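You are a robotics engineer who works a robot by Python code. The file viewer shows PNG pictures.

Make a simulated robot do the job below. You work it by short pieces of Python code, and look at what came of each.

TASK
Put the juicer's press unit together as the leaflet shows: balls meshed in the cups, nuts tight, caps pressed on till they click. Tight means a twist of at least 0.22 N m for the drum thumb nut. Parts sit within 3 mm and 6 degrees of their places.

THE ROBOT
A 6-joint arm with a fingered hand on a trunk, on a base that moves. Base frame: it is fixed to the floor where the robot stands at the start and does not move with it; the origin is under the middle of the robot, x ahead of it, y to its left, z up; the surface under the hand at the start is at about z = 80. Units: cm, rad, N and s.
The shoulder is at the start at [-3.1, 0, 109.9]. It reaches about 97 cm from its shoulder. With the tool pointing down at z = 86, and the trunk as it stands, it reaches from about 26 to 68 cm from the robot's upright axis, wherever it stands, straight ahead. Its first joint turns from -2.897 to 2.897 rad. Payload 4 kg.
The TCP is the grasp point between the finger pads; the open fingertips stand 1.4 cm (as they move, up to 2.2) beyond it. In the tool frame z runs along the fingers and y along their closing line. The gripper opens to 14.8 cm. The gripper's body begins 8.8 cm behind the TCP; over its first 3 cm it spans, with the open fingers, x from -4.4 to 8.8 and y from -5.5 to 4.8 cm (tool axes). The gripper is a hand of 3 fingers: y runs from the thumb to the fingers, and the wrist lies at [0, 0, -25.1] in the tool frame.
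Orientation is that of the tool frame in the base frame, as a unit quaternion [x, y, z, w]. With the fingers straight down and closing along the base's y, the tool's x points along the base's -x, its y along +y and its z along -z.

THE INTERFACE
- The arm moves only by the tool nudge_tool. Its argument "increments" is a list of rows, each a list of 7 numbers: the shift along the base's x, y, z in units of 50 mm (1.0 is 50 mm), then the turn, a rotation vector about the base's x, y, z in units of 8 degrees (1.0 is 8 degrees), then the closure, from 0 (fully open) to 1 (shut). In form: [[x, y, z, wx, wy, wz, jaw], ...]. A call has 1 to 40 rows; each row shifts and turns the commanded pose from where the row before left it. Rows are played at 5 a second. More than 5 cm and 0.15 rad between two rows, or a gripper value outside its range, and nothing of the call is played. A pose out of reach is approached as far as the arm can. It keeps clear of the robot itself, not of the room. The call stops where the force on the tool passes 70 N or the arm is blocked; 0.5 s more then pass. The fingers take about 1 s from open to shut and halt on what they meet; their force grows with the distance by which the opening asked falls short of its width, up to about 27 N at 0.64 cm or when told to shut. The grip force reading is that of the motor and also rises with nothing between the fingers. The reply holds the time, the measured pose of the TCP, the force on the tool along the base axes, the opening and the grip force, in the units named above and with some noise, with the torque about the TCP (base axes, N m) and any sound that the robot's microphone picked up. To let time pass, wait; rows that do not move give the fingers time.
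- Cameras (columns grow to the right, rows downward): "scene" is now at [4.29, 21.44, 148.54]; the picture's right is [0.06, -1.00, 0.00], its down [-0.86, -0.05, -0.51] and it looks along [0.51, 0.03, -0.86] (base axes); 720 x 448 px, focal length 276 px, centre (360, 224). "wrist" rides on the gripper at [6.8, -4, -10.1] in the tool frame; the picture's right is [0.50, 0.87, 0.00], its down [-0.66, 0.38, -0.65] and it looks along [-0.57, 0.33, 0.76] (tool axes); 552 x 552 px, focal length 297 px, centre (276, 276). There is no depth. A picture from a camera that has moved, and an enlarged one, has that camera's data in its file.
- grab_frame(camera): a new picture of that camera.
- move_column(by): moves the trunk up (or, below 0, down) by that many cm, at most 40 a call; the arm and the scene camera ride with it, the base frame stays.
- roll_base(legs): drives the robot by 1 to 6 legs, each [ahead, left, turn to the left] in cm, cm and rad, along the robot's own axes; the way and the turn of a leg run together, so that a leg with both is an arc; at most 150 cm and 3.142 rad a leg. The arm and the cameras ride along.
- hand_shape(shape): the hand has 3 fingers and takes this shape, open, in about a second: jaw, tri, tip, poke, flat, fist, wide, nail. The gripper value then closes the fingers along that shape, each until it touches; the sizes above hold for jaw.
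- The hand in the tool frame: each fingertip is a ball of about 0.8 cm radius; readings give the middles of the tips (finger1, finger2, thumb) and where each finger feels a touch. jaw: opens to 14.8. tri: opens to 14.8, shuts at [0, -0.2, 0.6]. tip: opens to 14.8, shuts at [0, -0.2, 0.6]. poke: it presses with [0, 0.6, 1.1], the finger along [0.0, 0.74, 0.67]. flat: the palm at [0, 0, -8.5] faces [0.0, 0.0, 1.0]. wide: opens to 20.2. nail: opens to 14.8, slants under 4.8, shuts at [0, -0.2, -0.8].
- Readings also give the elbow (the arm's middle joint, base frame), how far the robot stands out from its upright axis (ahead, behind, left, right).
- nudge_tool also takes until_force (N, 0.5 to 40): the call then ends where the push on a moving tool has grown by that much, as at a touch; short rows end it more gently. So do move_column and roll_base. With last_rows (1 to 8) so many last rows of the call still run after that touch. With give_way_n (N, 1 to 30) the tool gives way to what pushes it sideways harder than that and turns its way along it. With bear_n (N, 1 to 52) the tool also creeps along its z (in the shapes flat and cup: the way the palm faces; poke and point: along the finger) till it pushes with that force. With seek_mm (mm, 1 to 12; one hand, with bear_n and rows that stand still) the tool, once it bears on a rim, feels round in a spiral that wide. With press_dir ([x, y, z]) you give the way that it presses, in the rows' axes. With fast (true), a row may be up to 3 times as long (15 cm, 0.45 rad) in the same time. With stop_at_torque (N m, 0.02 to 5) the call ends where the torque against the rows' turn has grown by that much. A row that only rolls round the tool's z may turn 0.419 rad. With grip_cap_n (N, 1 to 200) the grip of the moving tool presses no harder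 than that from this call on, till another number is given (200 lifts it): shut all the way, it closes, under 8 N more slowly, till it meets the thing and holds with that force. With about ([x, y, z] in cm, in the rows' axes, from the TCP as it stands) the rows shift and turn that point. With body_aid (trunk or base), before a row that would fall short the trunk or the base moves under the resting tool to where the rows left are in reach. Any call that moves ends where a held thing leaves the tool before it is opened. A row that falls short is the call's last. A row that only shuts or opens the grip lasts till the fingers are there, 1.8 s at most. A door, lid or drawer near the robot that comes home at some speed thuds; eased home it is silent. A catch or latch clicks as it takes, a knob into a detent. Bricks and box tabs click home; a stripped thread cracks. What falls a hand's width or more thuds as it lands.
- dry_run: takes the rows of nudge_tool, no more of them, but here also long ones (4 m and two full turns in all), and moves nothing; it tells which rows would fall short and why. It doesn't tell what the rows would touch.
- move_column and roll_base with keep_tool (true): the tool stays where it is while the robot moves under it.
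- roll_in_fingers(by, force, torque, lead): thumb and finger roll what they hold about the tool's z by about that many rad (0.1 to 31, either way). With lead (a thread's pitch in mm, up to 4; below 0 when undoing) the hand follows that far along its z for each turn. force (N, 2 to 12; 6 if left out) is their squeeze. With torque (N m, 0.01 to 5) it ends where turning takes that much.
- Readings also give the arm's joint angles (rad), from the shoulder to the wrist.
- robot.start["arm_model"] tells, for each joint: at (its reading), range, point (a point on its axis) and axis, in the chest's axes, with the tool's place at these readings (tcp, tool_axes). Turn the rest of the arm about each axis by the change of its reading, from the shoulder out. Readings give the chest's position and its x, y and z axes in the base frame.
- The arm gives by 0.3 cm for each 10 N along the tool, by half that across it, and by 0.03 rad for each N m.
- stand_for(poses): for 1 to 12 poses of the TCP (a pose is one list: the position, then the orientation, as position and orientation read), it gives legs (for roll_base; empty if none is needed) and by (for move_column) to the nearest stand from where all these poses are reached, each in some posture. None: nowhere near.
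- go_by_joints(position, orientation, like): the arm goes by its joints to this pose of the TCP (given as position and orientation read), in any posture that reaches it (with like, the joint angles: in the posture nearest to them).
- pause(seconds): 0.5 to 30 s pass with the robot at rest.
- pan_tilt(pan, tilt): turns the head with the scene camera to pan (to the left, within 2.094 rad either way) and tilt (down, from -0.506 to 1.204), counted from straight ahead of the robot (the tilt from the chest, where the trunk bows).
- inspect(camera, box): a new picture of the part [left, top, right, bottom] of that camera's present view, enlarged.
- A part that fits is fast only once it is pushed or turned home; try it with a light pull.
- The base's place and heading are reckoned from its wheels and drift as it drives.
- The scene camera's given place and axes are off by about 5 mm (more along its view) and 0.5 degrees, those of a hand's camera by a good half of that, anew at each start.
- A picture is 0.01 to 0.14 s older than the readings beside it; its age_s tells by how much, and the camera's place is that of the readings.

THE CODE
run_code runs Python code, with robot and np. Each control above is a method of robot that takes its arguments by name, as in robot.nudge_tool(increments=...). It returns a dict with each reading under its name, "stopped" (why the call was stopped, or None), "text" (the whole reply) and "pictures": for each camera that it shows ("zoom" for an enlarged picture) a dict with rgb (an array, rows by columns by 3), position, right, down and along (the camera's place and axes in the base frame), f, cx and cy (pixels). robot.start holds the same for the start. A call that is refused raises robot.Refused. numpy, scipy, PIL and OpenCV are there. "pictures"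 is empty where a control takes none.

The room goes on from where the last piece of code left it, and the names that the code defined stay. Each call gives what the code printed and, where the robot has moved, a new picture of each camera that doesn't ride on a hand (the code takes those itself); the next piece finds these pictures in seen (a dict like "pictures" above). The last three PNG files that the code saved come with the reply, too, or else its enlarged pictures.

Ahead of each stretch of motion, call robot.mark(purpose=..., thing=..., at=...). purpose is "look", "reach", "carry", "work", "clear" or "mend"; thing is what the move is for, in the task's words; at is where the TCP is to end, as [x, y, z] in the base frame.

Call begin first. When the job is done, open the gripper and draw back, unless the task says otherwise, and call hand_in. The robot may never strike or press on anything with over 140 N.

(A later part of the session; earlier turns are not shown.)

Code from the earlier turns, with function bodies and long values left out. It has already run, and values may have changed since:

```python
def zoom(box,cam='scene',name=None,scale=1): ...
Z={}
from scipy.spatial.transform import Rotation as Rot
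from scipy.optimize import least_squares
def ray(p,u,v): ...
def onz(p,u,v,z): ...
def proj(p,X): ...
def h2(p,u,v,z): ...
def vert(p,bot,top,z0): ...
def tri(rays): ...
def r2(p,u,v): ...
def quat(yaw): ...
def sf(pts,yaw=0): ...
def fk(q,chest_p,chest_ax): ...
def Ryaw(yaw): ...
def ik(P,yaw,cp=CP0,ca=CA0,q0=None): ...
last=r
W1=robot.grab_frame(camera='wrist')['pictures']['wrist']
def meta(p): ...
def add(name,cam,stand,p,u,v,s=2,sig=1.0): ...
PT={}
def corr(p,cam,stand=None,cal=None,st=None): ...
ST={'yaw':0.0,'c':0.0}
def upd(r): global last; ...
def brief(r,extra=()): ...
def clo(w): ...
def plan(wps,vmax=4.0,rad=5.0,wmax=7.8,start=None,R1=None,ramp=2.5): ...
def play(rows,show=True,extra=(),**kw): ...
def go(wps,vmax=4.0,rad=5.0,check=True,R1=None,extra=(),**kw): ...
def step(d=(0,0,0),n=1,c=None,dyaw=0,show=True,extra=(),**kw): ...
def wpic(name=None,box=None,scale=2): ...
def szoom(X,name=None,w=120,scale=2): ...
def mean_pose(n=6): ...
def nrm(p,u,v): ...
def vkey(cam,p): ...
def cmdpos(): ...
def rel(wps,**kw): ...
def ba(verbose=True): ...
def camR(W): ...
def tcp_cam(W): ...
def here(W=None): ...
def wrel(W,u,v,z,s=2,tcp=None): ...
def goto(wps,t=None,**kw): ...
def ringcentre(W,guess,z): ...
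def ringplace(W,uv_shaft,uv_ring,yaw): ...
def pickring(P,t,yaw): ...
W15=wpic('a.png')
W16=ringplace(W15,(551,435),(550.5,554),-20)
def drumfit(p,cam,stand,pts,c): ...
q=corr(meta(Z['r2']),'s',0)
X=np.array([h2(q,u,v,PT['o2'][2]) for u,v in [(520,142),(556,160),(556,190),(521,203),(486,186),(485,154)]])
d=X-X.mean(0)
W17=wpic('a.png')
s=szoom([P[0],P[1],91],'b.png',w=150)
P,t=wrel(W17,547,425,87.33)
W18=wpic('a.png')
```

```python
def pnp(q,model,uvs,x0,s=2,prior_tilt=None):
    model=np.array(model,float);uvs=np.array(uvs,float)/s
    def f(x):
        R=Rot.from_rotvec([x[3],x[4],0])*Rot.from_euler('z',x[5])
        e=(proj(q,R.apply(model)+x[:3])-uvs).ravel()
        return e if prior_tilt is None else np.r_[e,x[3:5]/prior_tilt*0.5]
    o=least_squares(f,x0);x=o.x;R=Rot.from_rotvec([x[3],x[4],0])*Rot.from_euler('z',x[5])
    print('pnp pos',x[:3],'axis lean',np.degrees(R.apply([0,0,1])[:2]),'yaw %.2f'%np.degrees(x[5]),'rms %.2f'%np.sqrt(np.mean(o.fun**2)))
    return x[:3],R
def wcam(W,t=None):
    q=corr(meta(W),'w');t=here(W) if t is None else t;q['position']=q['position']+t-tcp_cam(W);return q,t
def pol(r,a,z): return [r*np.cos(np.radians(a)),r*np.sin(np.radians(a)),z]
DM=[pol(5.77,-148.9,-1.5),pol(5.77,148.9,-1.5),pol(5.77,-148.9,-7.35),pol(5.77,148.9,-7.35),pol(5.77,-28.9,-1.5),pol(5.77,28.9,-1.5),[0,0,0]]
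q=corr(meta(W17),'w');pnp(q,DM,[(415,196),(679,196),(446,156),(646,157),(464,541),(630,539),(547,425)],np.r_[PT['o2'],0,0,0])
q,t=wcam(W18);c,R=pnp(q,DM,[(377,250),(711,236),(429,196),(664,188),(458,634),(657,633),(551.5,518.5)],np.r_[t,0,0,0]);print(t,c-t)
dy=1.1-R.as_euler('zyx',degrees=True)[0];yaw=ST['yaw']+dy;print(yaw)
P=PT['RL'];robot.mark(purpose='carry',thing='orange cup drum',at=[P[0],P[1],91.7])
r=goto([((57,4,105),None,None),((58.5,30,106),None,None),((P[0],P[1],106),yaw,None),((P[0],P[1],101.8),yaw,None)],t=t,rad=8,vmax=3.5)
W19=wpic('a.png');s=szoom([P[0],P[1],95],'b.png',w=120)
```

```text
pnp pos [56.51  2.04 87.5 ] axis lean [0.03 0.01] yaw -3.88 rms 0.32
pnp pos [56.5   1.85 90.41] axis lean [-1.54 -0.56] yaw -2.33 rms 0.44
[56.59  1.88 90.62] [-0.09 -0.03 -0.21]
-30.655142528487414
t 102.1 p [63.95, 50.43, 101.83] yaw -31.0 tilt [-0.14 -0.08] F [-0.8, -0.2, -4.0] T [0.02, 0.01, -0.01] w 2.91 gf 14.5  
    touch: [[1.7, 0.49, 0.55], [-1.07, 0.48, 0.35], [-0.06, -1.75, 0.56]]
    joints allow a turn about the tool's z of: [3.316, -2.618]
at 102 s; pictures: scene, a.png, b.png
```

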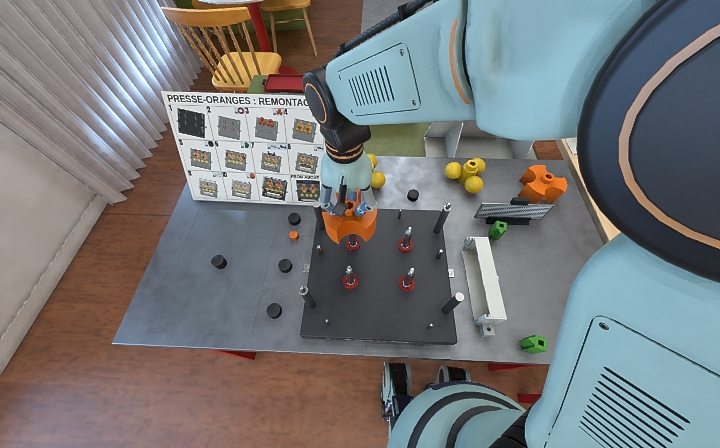

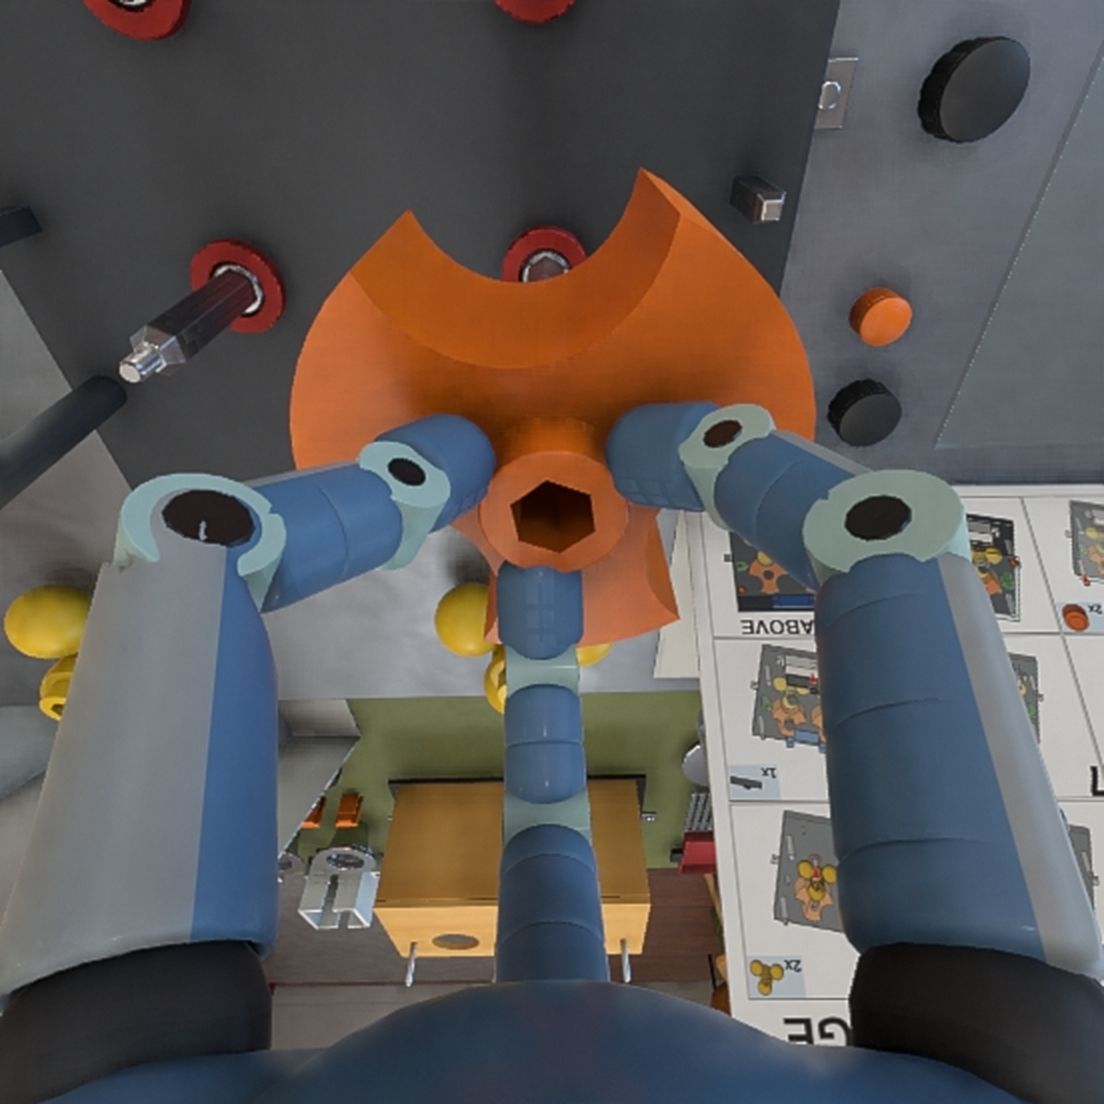

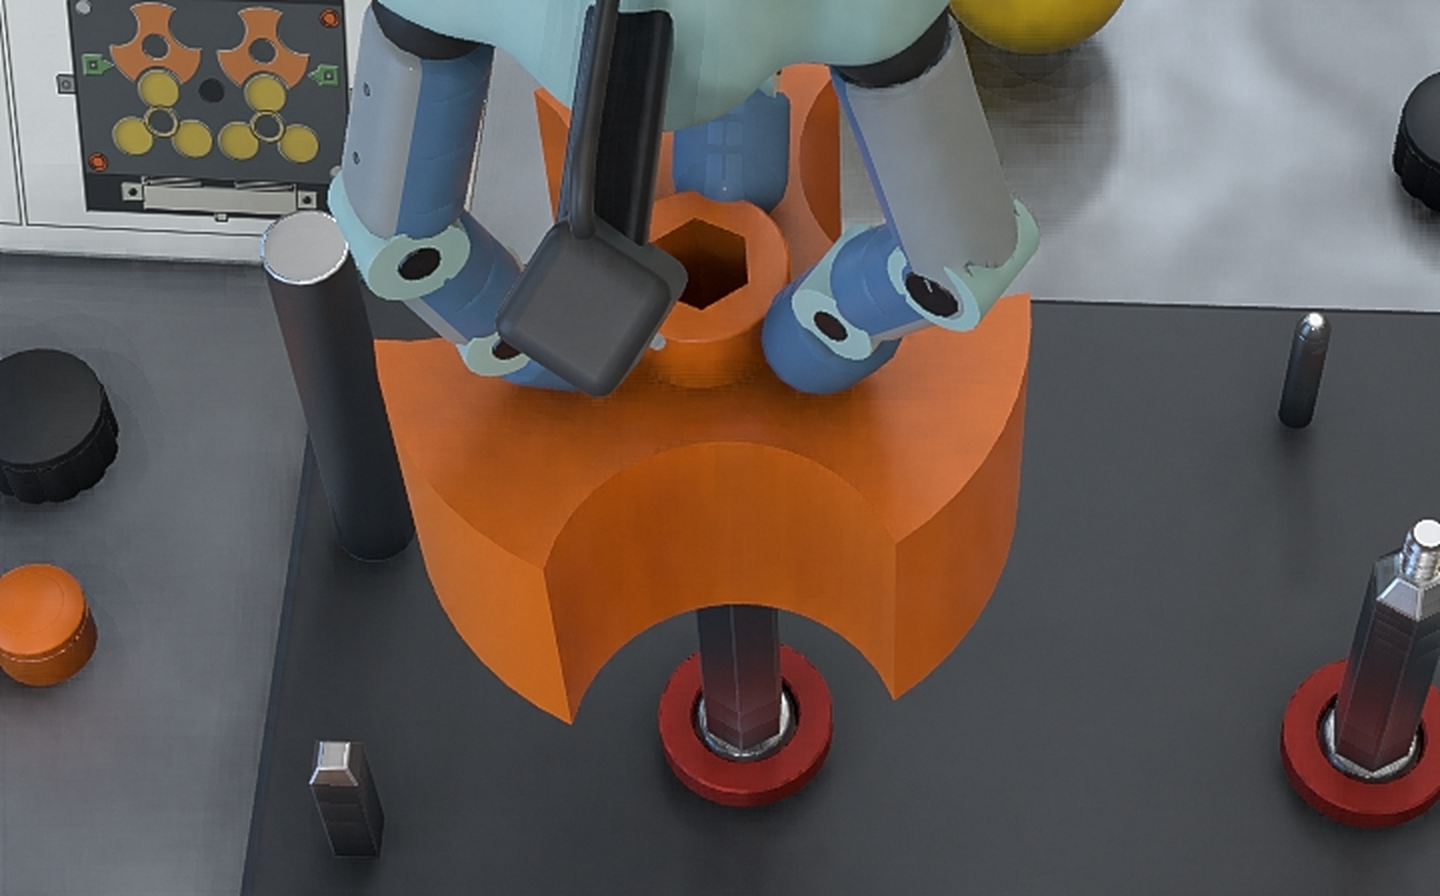

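```python
print(last['fingertips'])
q,t=wcam(W19);c,R=pnp(q,DM[:4]+DM[5:],[(350,272),(683,217),(410,209),(643,167),(679,617),(552.5,516)],np.r_[t,0,0,0]);print(t,c-t,'bottom',c+R.apply([0,0,-7.35]))
for n,u,v in [('RR',130,373),('sqL',771,210),('ringRR',237,288),('ringRL',545,269)]: print(n,h2(q,u,v,PT[n][2])-PT[n])
qs=corr(meta(s),'s');c2,R2=pnp(qs,DM[:4]+[pol(5.77,-91.1,-1.5),pol(5.77,91.1,-1.5),pol(5.77,28.9,-1.5),[0,0,0]],[(896,541),(544,568),(895,700),(571,724),(1030,294),(374,340),(535,89),(704,263)],np.r_[t,0,0,0]);print('bottom',c2+R2.apply([0,0,-7.35]))
for n,u,v in [('RR',1427,533),('sqL',332,755),('ringRL',745,717),('postRL',305,246)]: print(n,h2(qs,u,v,PT[n][2])-PT[n])
W20=wpic('a.png');print(np.abs(W20['rgb'].astype(int)-W19['rgb']).mean(), PT['RL'])
```

```text
[[1.97, 0.92, 0.58], [-1.75, 0.65, 0.35], [0.05, -2.3, 0.64]]
pnp pos [ 63.73  50.35 101.53] axis lean [-0.58 -0.33] yaw 7.67 rms 0.36
[ 63.82  50.34 101.78] [-0.09  0.01 -0.26] bottom [63.81 50.39 94.18]
RR [ 0.2  -0.08  0.  ]
sqL [ 0.2 -0.   0. ]
ringRR [ 0.24 -0.04  0.  ]
ringRL [-0.1  -0.06  0.  ]
pnp pos [ 63.46  50.31 101.68] axis lean [-0.33 -0.22] yaw 8.05 rms 0.72
bottom [63.5  50.34 94.33]
RR [0.03 0.01 0.  ]
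sqL [0.02 0.01 0.  ]
ringRL [ 0.02 -0.03  0.  ]
postRL [ 0.05 -0.01  0.  ]
7.7619711807743474 [63.68 50.17 92.84]
at 102 s; pictures: scene, a.png
```

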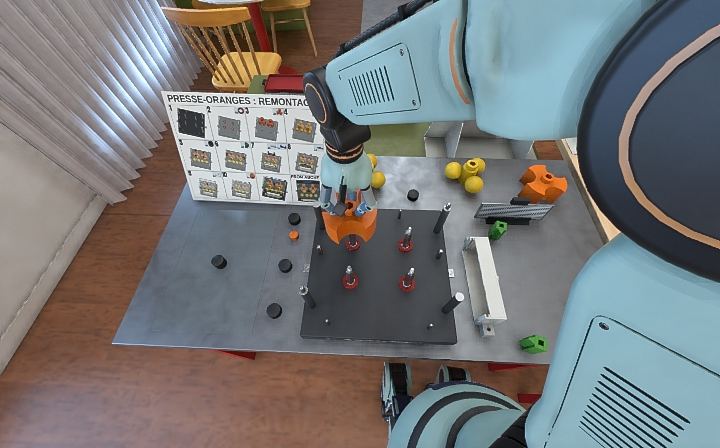

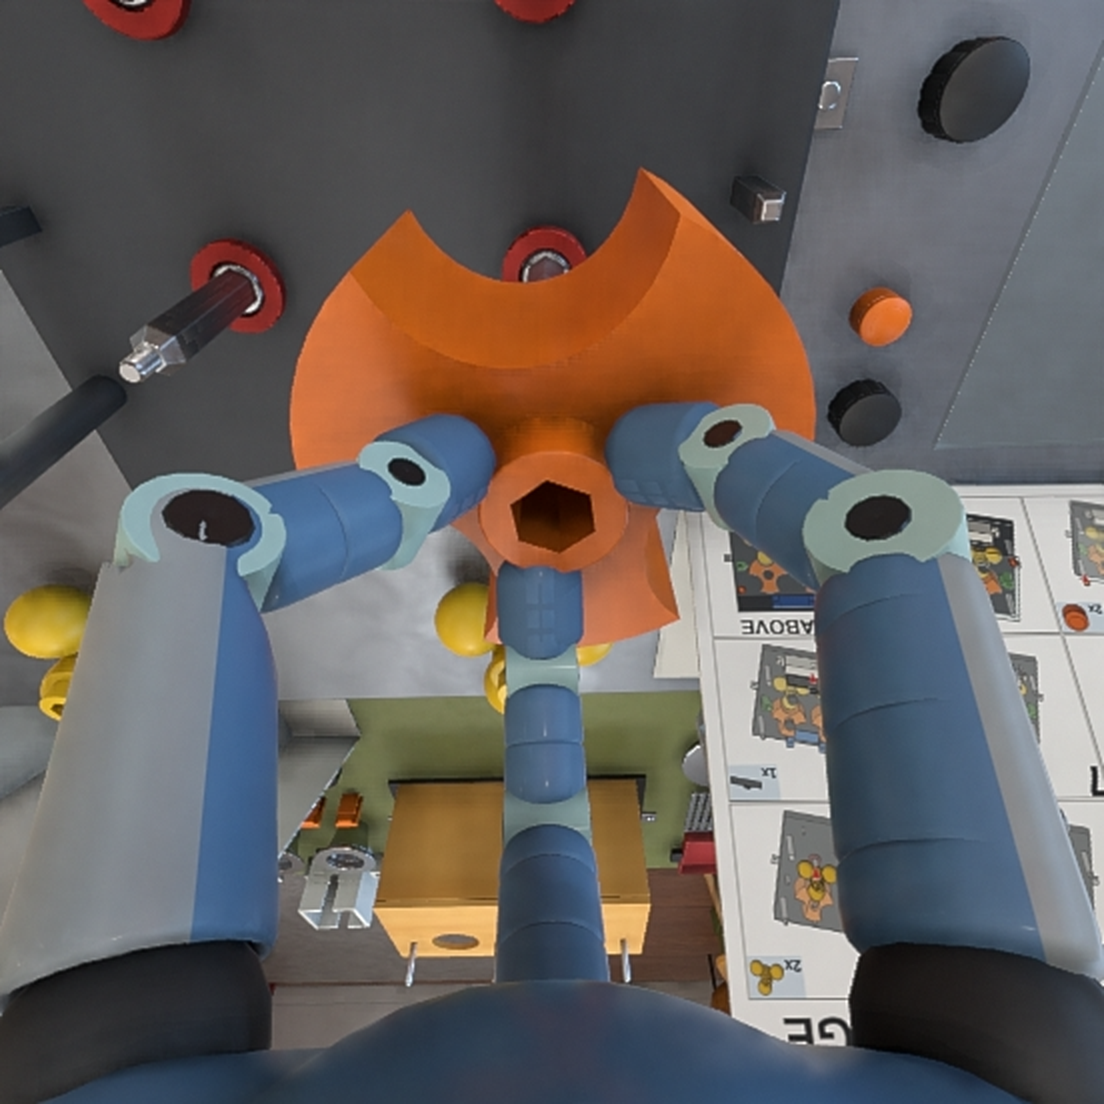

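```python
r=rel([((0.14,-0.21,-1.0),ST['yaw']-6.7,None)],vmax=1.5)
r=step((0,0,-1.3),n=3,until_force=3,extra=('fingertips',))
W20=wpic('a.png')
```

```text
t 103.2 p [63.96, 50.09, 100.67] yaw -37.6 tilt [-0.18 -0.18] F [0.1, -0.2, -4.3] T [0.02, 0.0, -0.01] w 2.8 gf 15.3  
    touch: [[1.51, 0.42, 0.52], [-1.17, 0.71, 0.5], [-0.09, -1.54, 0.55]]
    joints allow a turn about the tool's z of: [3.142, -2.793]
t 104.3 p [63.87, 49.91, 99.38] yaw -37.6 tilt [-0.18 -0.18] F [-0.6, -0.7, -3.4] T [0.01, 0.01, -0.03] w 2.86 gf 14.9  
    fingertips: [[1.94, 0.93, 0.52], [-1.81, 0.87, 0.43], [-0.04, -2.0, 0.47]]
    touch: [[1.51, 0.56, 0.55], [-1.34, 0.74, 0.53], [-0.03, -1.46, 0.46]]
    joints allow a turn about the tool's z of: [3.142, -2.793]
at 104 s; pictures: scene, a.png
```

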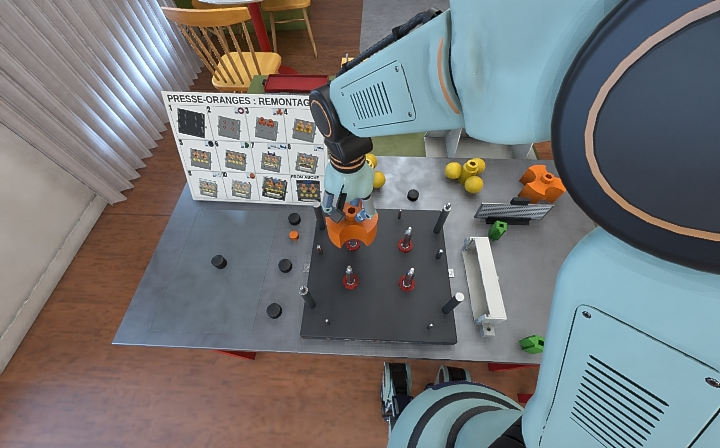

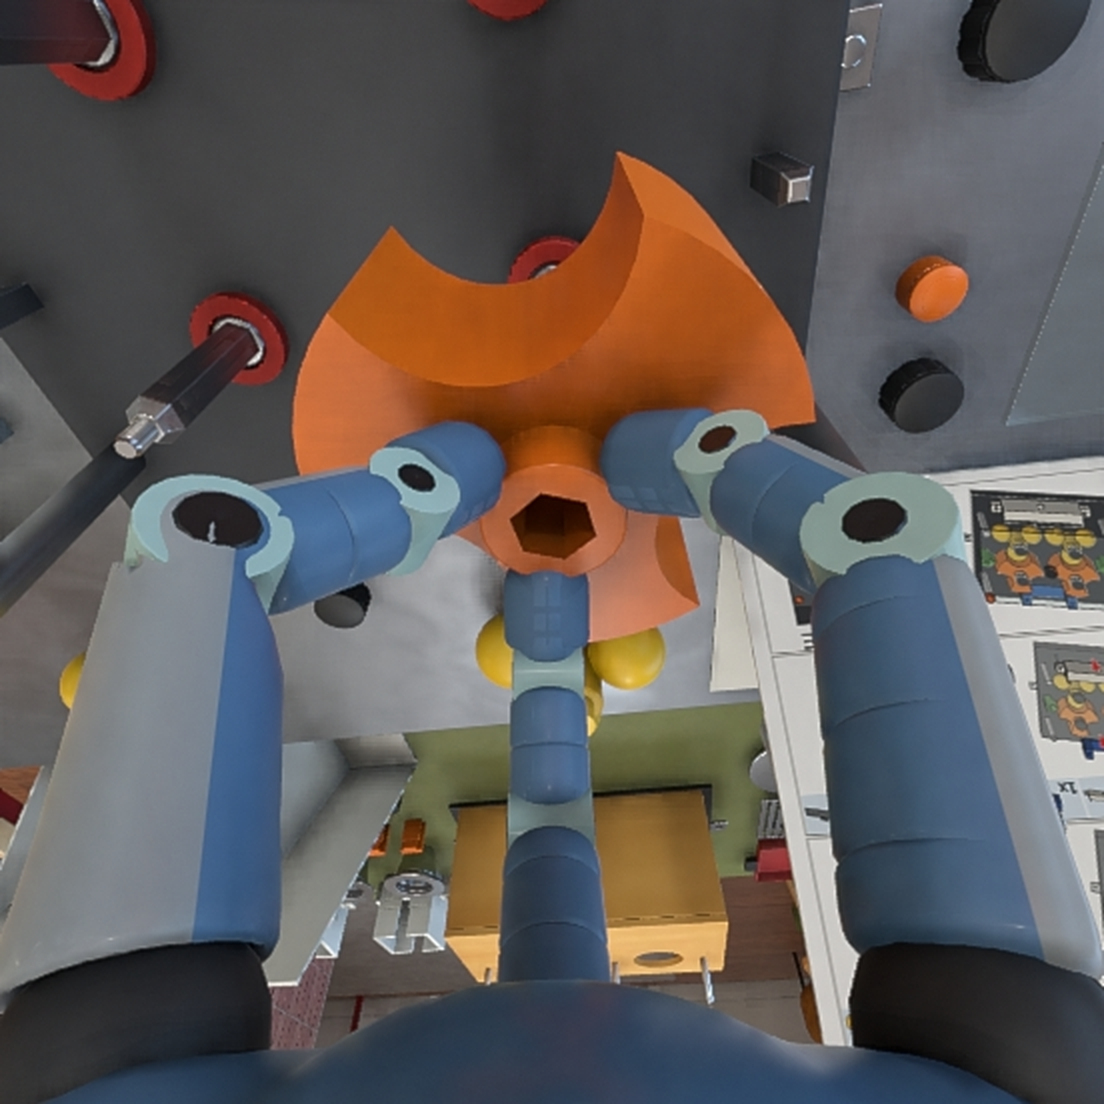

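```python
q,t=wcam(W20);c,R=pnp(q,DM[:4]+DM[5:]+[pol(5.77,91.1,-1.5)],[(327,313),(643,217),(391,226),(619,151),(699,604),(552,526),(814,422)],np.r_[t,0,0,0]);print(t,c-t,'bottom',c+R.apply([0,0,-7.35]))
for n,u,v in [('RR',126,449),('sqL',798,189),('ringRR',239,339)]: print(n,h2(q,u,v,PT[n][2])-PT[n])
s=szoom([63.7,50.2,94],'b.png',w=120)
```

```text
pnp pos [64.02 49.93 99.11] axis lean [ 2.53 -1.15] yaw 8.36 rms 0.25
[63.86 49.97 99.37] [ 0.16 -0.04 -0.26] bottom [63.69 50.08 91.77]
RR [ 0.1  -0.06  0.  ]
sqL [ 0.1  -0.01  0.  ]
ringRR [0.05 0.06 0.  ]
at 104 s; pictures: scene, b.png
```

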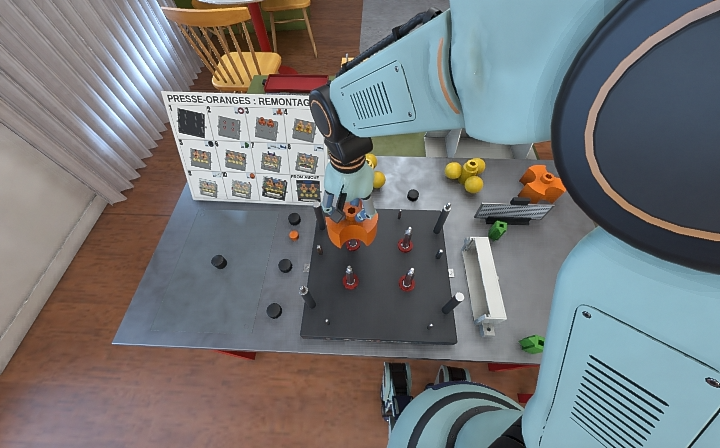

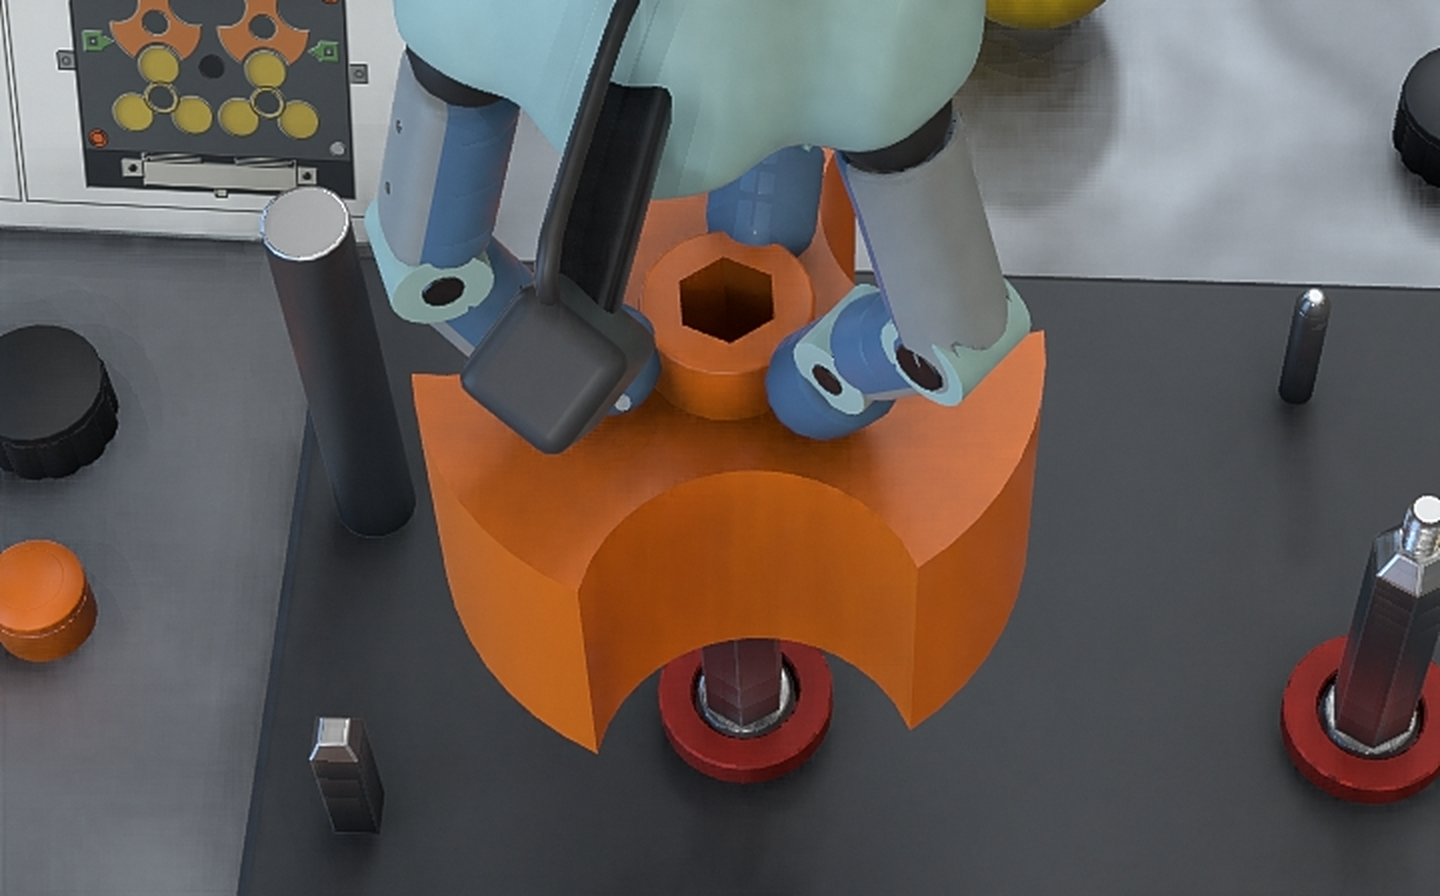

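```python
r=step((-0.18,0.15,-0.5),n=2,dyaw=-9,until_force=4)
r=step((0,0,-2.5),n=6,until_force=4,extra=('fingertips',))
W21=wpic('a.png')
```

```text
t 105.2 p [63.62, 50.19, 98.89] yaw -46.4 tilt [-0.2  -0.17] F [1.0, -0.8, -3.7] T [-0.03, -0.08, -0.01] w 2.78 gf 15.1  
    touch: [[1.51, 0.56, 0.51], [-1.31, 0.75, 0.48], [-0.1, -1.5, 0.52]]
    joints allow a turn about the tool's z of: [2.967, -2.793]
t 106.9 p [63.65, 50.21, 96.46] yaw -46.3 tilt [-0.24 -0.27] F [0.2, -0.1, -3.2] T [-0.04, -0.02, 0.0] w 2.8 gf 14.9  
    fingertips: [[1.8, 1.07, 0.51], [-1.81, 0.87, 0.43], [-0.04, -2.0, 0.47]]
    touch: [[1.38, 0.67, 0.49], [-1.24, 0.77, 0.47], [-0.12, -1.49, 0.52]]
    joints allow a turn about the tool's z of: [2.967, -2.967]
at 107 s; pictures: scene, a.png
```

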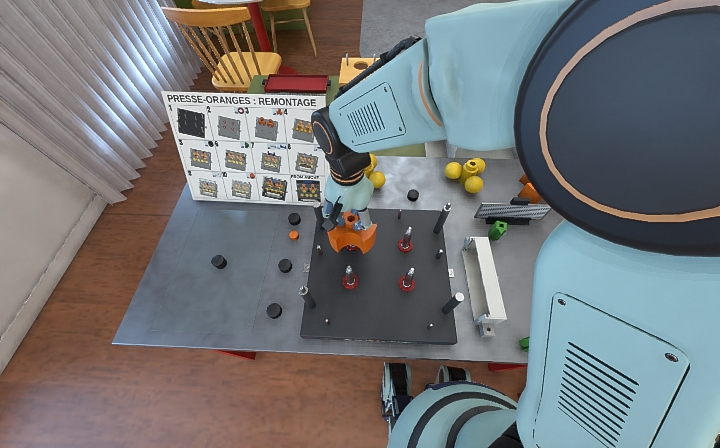

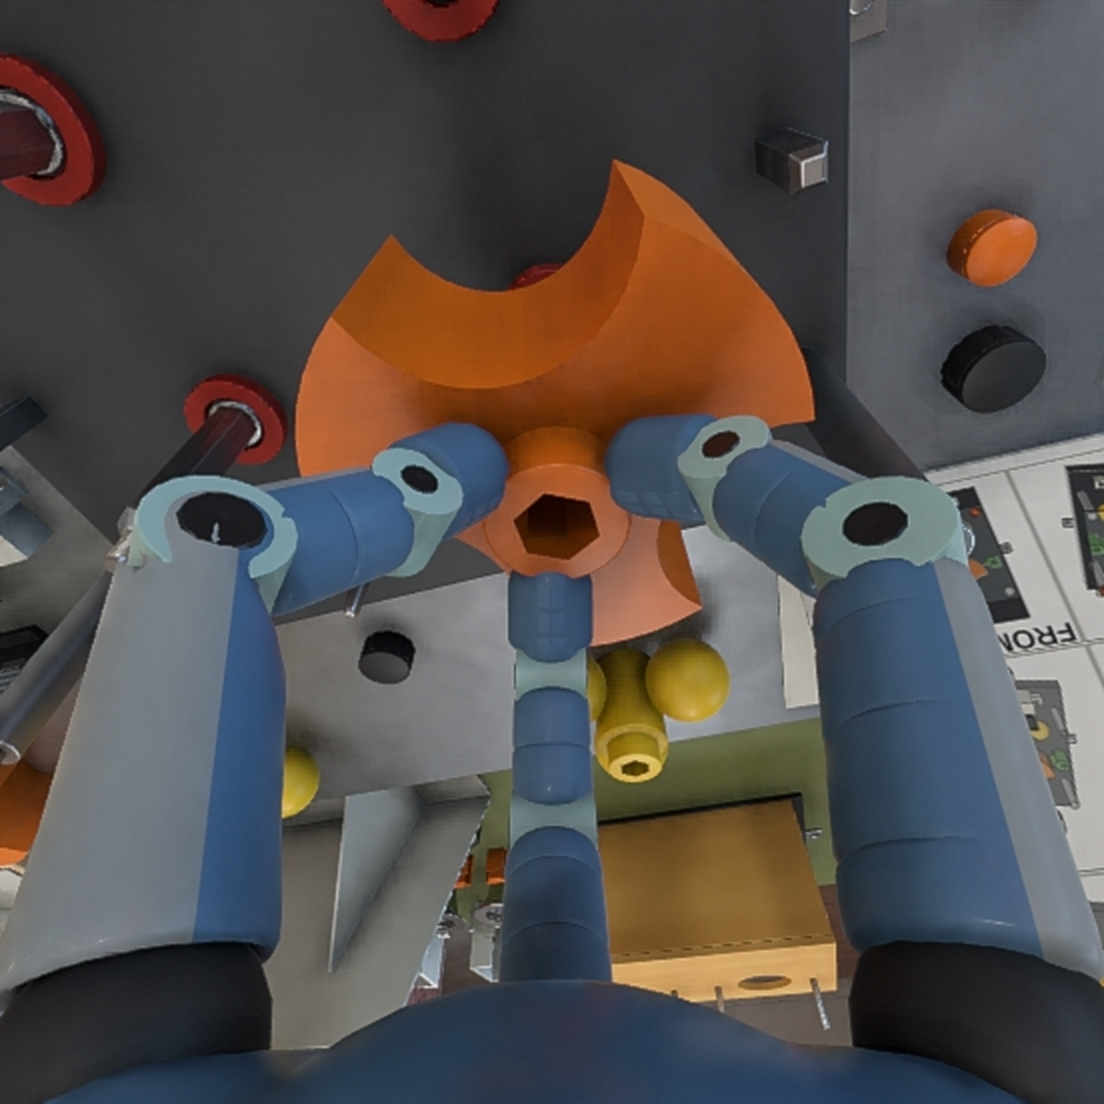

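```python
r=step((0,0,-5.4),n=12,dyaw=1.0,until_force=6,extra=('fingertips',))
W22=wpic('a.png')
```

```text
t 109.8 p [63.69, 50.15, 92.03] yaw -45.8 tilt [-0.09 -0.21] F [-0.6, -0.3, -2.3] T [-0.04, -0.01, 0.02] w 2.8 gf 14.5 STOP: stopped in row 12: the force on the tool changed by as much as was asked; the commanded pose now lies on the row's line, as far along as the tool got
    fingertips: [[1.73, 1.08, 0.45], [-1.61, 1.02, 0.5], [-0.04, -2.0, 0.47]]
    touch: [[1.29, 0.72, 0.5], [-1.29, 0.88, 0.54], [-0.11, -1.57, 0.45]]
    joints allow a turn about the tool's z of: [2.967, -2.793]
    stopped in row 12: the force on the tool changed by as much as was asked; the commanded pose now lies on the row's line, as far along as the tool got
at 110 s; pictures: scene, a.png
```

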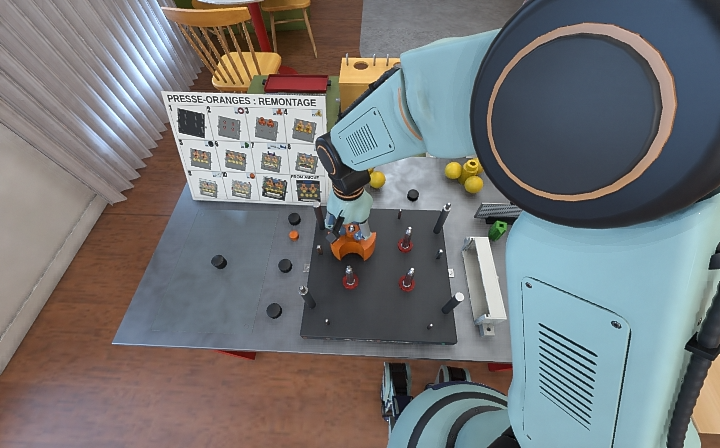

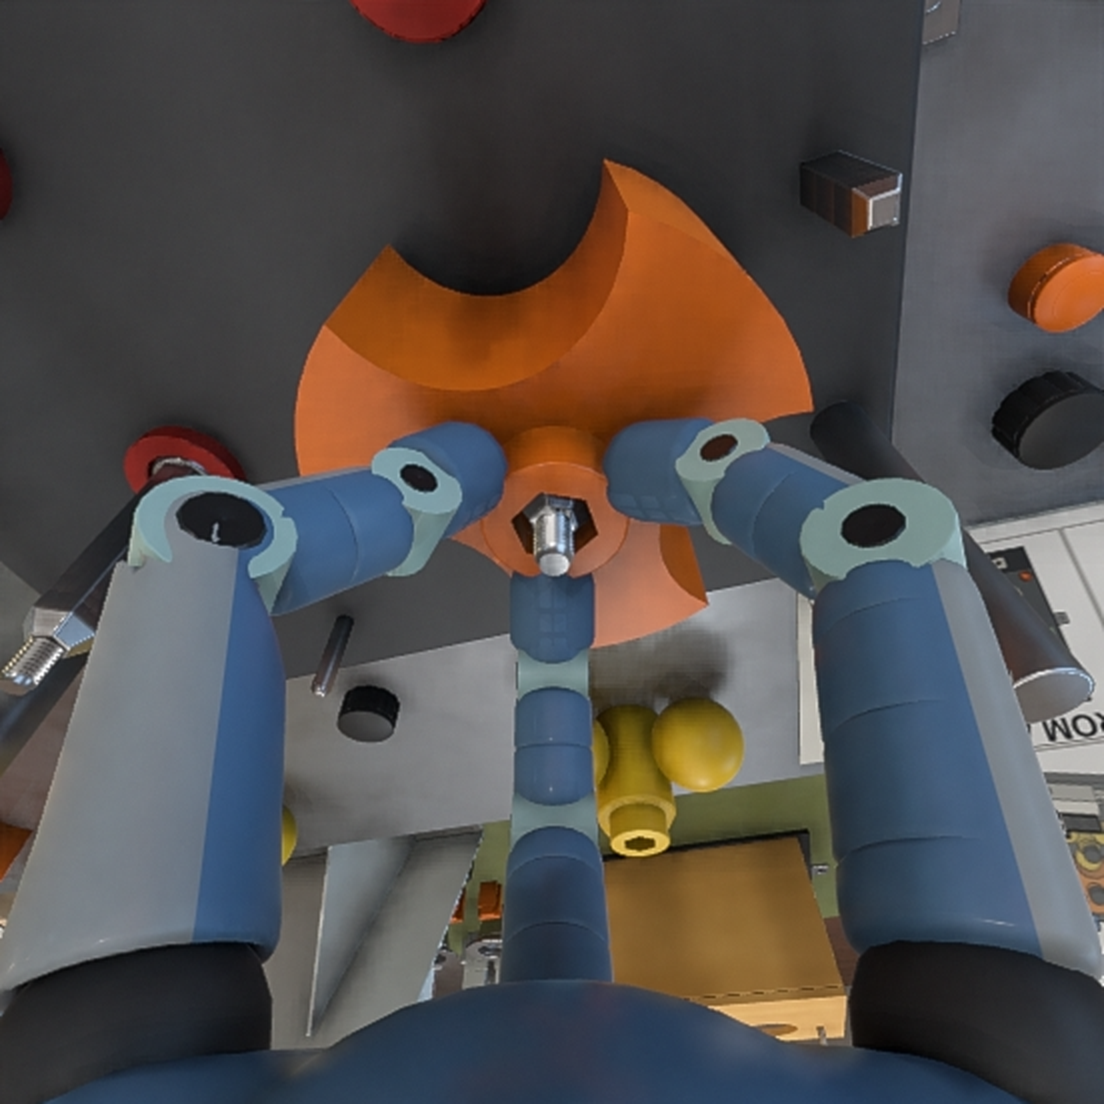

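```python
q,t=wcam(W22);c,R=pnp(q,DM[:4]+DM[5:6]+[pol(5.77,91.1,-1.5)],[(325,325),(628,210),(389,244),(607,158),(708,602),(813,410)],np.r_[t,0,0,0]);print(t,c-t,'bottom',c+R.apply([0,0,-7.35]),h2(q,554,566,92.84))
yw=R.as_euler('zyx',degrees=True)[0]
r=step((0,0,-0.15),n=1,dyaw=float(np.clip(1.1-yw,-3,3)))
robot.mark(purpose='clear',thing='orange cup drum',at=[63.7,50.2,101])
r=step(n=2,c=clo(4.6))
P=PT['o1'];robot.mark(purpose='reach',thing='orange cup drum',at=[P[0],P[1],87.5])
t=here()
r=goto([((t[0],t[1],103),None,None),((P[0]-2,P[1]+3,100),-16,None),((P[0],P[1],96),-16,None),((P[0],P[1],91.5),-16,None)],t=t,rad=5)
W23=wpic('a.png');s=szoom([63.7,47,89],'b.png',w=120)
```

```text
pnp pos [63.82 50.16 91.71] axis lean [ 0.43 -0.54] yaw 2.89 rms 0.39
[63.67 50.17 91.99] [ 0.15 -0.01 -0.28] bottom [63.77 50.23 84.36] [63.95 50.11 92.84]
t 110.2 p [63.68, 50.15, 91.99] yaw -47.3 tilt [-0.09 -0.21] F [-0.8, -0.1, 2.0] T [0.01, -0.03, 0.02] w 2.8 gf 15.0  
    touch: [[1.31, 0.66, 0.53], [-1.2, 0.75, 0.45], [-0.09, -1.47, 0.54]]
    joints allow a turn about the tool's z of: [2.967, -2.967]
t 111.7 p [63.68, 50.15, 92.02] yaw -47.3 tilt [-0.14 -0.31] F [0.2, -0.5, -0.5] T [-0.02, -0.01, 0.0] w 4.55 gf 0.1  
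    mean force: [0.16, -0.17, -0.25]
    joints allow a turn about the tool's z of: [2.967, -2.967]
t 116.4 p [86.48, -4.17, 91.56] yaw -16.3 tilt [-0.21  0.15] F [-0.4, -0.7, 0.3] T [0.01, -0.01, 0.02] w 4.51 gf 0.0  
    joints allow a turn about the tool's z of: [4.712, -1.222]
at 116 s; pictures: scene, a.png, b.png
```

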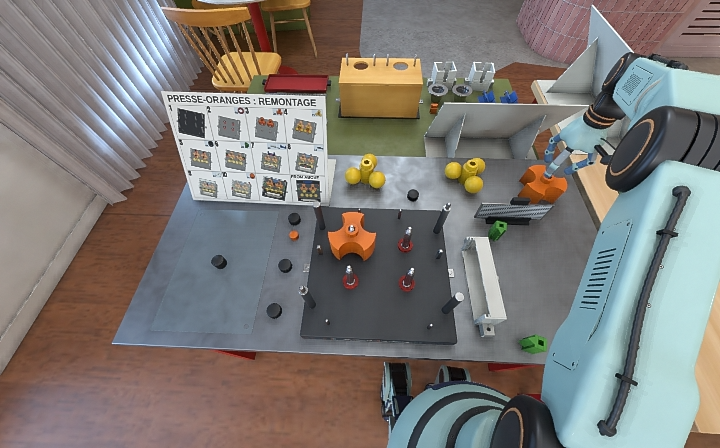

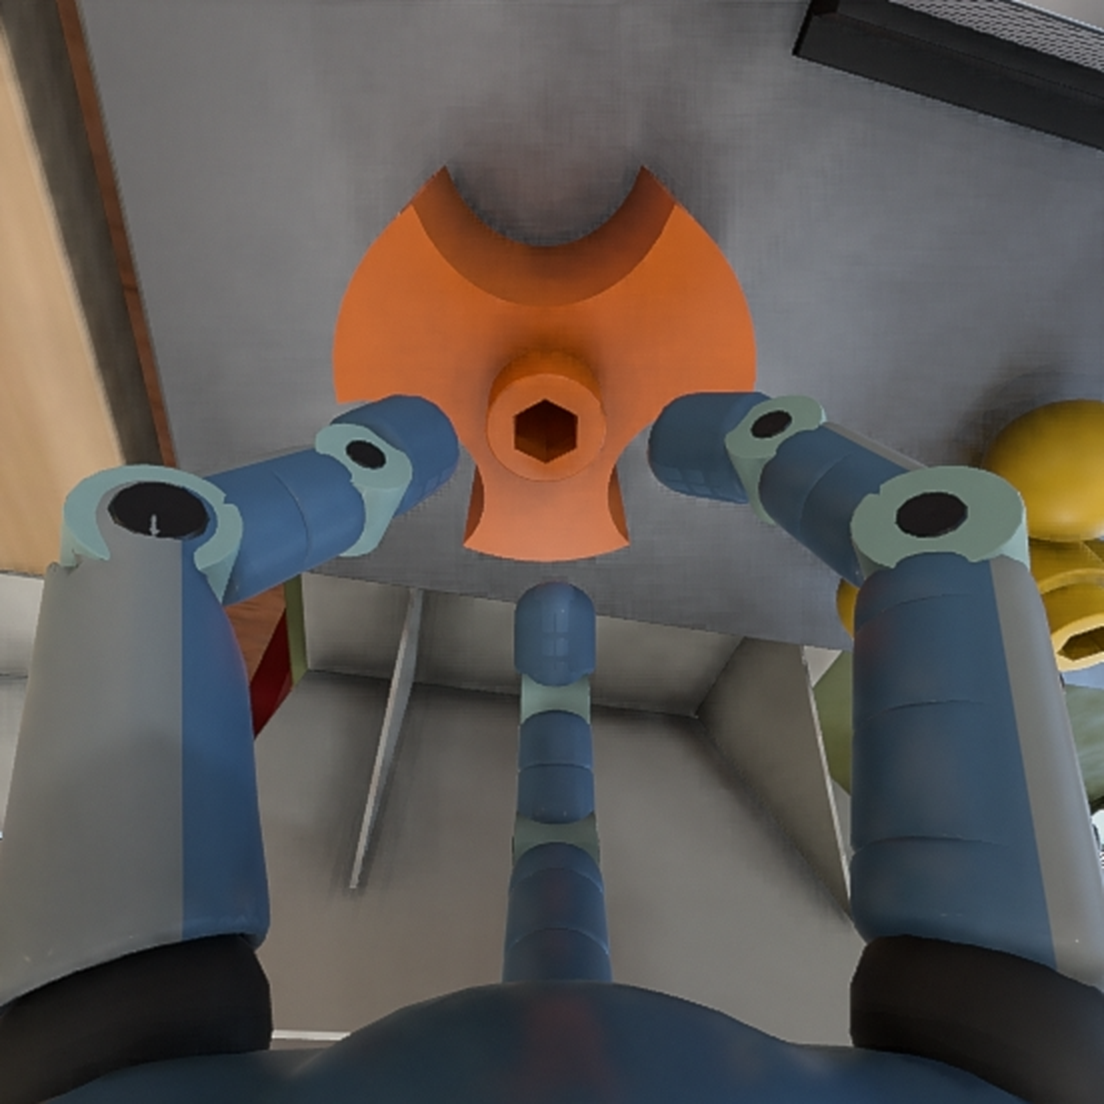

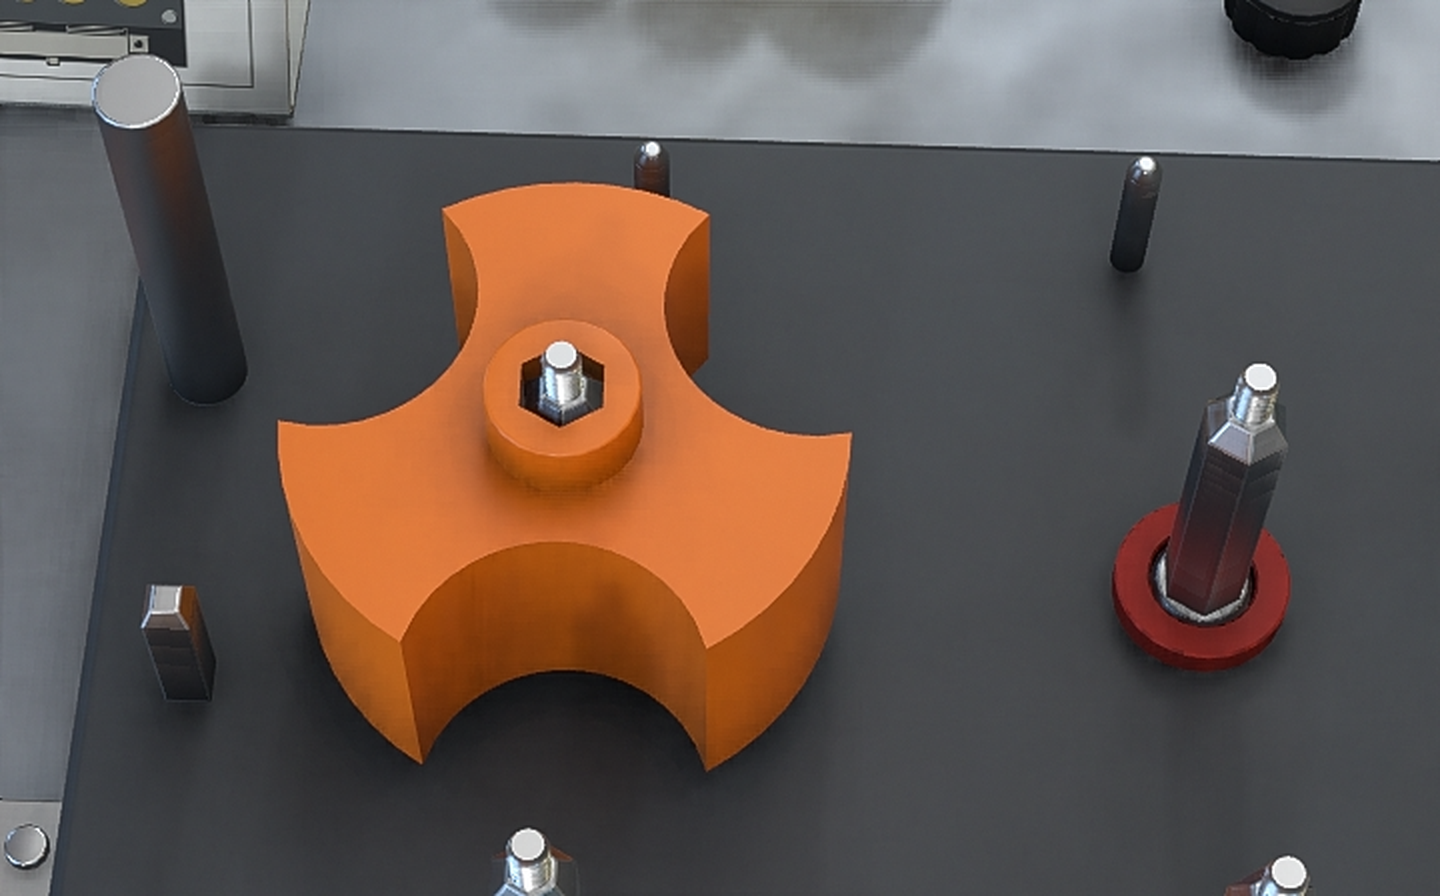

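```python
DT=[pol(5.77,a,-1.5) for a in (28.9,-28.9,-91.1,-148.9,148.9,91.1)]
qs=corr(meta(s),'s');pnp(qs,DT+[pol(5.77,-148.9,-7.35),pol(5.77,148.9,-7.35)],[(443,208),(710,213),(852,433),(707,648),(401,641),(278,420),(708,771),(422,765)],np.r_[63.7,50.2,91.7,0,0,0])
print('cup bottom',np.linalg.norm(h2(qs,555,541,90.1)[:2]-PT['RL'][:2]))
q,t=wcam(W23);c,R=pnp(q,DM,[(412,205),(676,205),(445,166),(643,166),(464,546),(630,544),(545.5,431)],np.r_[PT['o1'],0,0,0.2])
yaw=R.as_euler('zyx',degrees=True)[0]-90
goto([((c[0],c[1],88.5),yaw,clo(7.0)),((c[0],c[1],88.0),yaw,clo(7.0))],t=t,vmax=2.5)
r=step((0,0,-3.0),n=6,until_force=3)
W24=wpic('a.png')
```

```text
pnp pos [63.5  50.13 92.04] axis lean [0.42 0.1 ] yaw 1.81 rms 0.34
cup bottom 2.655247646969373
pnp pos [86.51 -4.24 87.39] axis lean [-0.19 -0.18] yaw 13.54 rms 0.23
t 118.9 p [86.55, -4.36, 87.96] yaw -76.4 tilt [ 0.27 -0.21] F [0.0, 0.3, -0.2] T [0.02, -0.04, -0.02] w 6.83 gf 0.1  
    joints allow a turn about the tool's z of: [3.665, -2.269]
t 120.6 p [86.6, -4.16, 84.76] yaw -76.4 tilt [ 0.18 -0.14] F [0.4, -0.2, -0.1] T [0.0, 0.0, 0.01] w 6.83 gf 0.1  
    joints allow a turn about the tool's z of: [3.665, -2.269]
at 121 s; pictures: scene, a.png
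```

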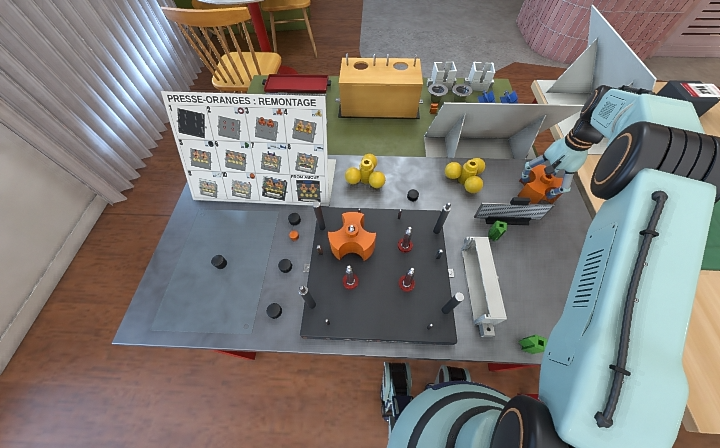

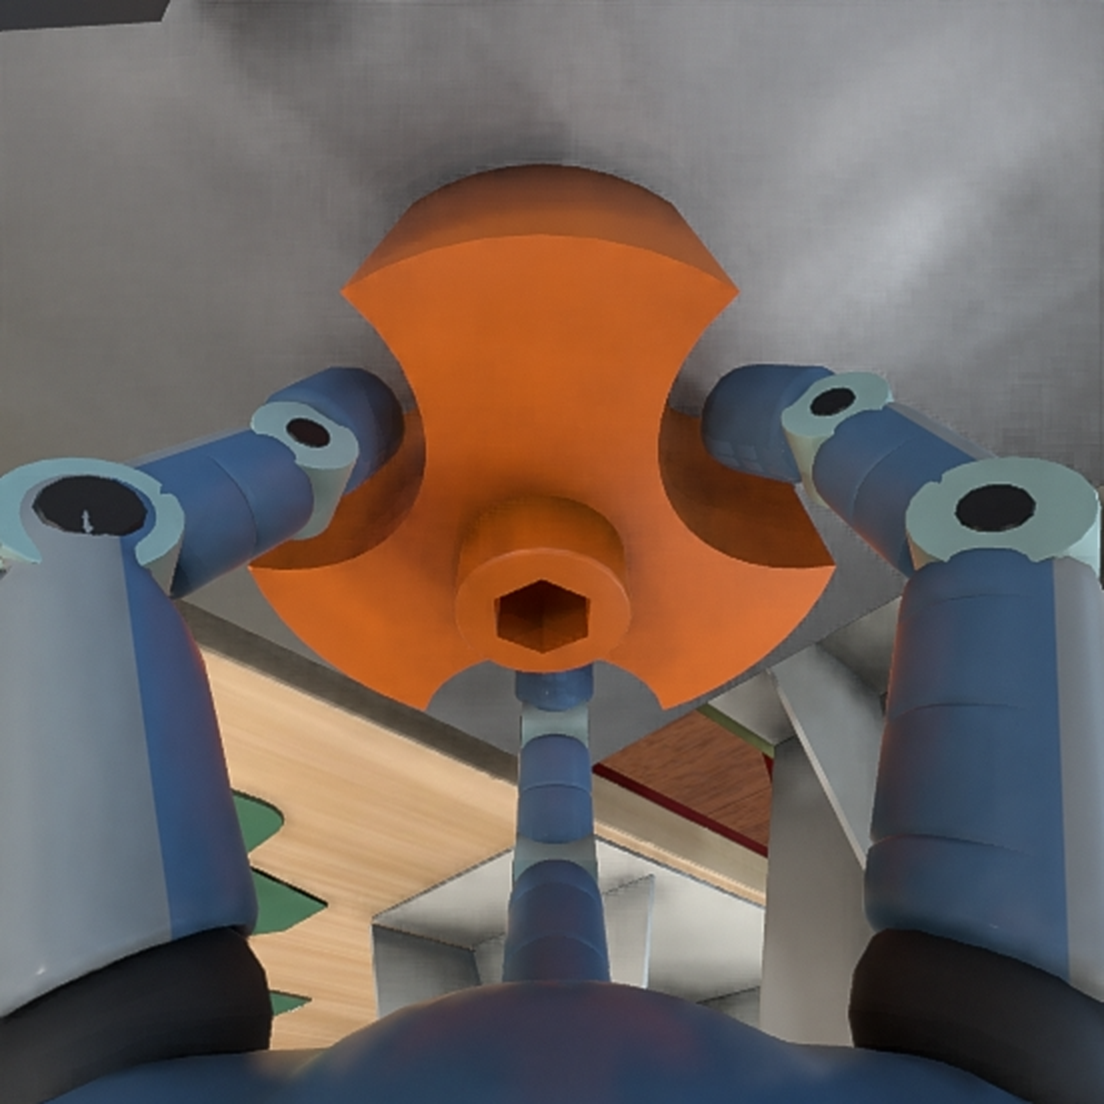

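```python
r=step(n=3,c=1.0,grip_cap_n=12,extra=('fingertips',))
P=PT['RR'];robot.mark(purpose='carry',thing='orange cup drum',at=[P[0],P[1],89.3])
t=here()
r=goto([((t[0],t[1],98),None,None),((78,14,103.5),None,None),((P[0],P[1],103.5),-88.9,None),((P[0],P[1],99.3),-88.9,None)],t=t,rad=5,vmax=3.5,extra=('fingertips',))
W25=wpic('a.png');s=szoom([P[0],P[1],94],'b.png',w=120)
```

```text
t 122.1 p [86.58, -4.17, 84.72] yaw -76.4 tilt [ 0.18 -0.14] F [-1.1, 0.0, 0.2] T [0.03, 0.02, -0.02] w 5.03 gf 11.8  
    mean force: [-0.34, -0.1, -0.07]
    fingertips: [[2.61, 1.6, 0.56], [-2.79, 1.59, 0.6], [-0.01, -3.44, 0.62]]
    touch: [[2.29, 1.42, 0.66], [-2.29, 1.37, 0.55], [0.08, -2.89, 0.6]]
    joints allow a turn about the tool's z of: [3.665, -2.269]
t 126.7 p [63.99, 36.6, 99.63] yaw -88.7 tilt [ 0.16 -0.16] F [0.0, 0.0, -3.1] T [0.01, 0.0, 0.0] w 4.99 gf 12.0  
    fingertips: [[2.61, 1.6, 0.56], [-2.79, 1.59, 0.6], [-0.01, -3.44, 0.62]]
    touch: [[2.27, 1.23, 0.58], [-2.29, 1.35, 0.59], [-0.05, -2.84, 0.6]]
    joints allow a turn about the tool's z of: [2.618, -3.316]
at 127 s; pictures: scene, a.png, b.png
```

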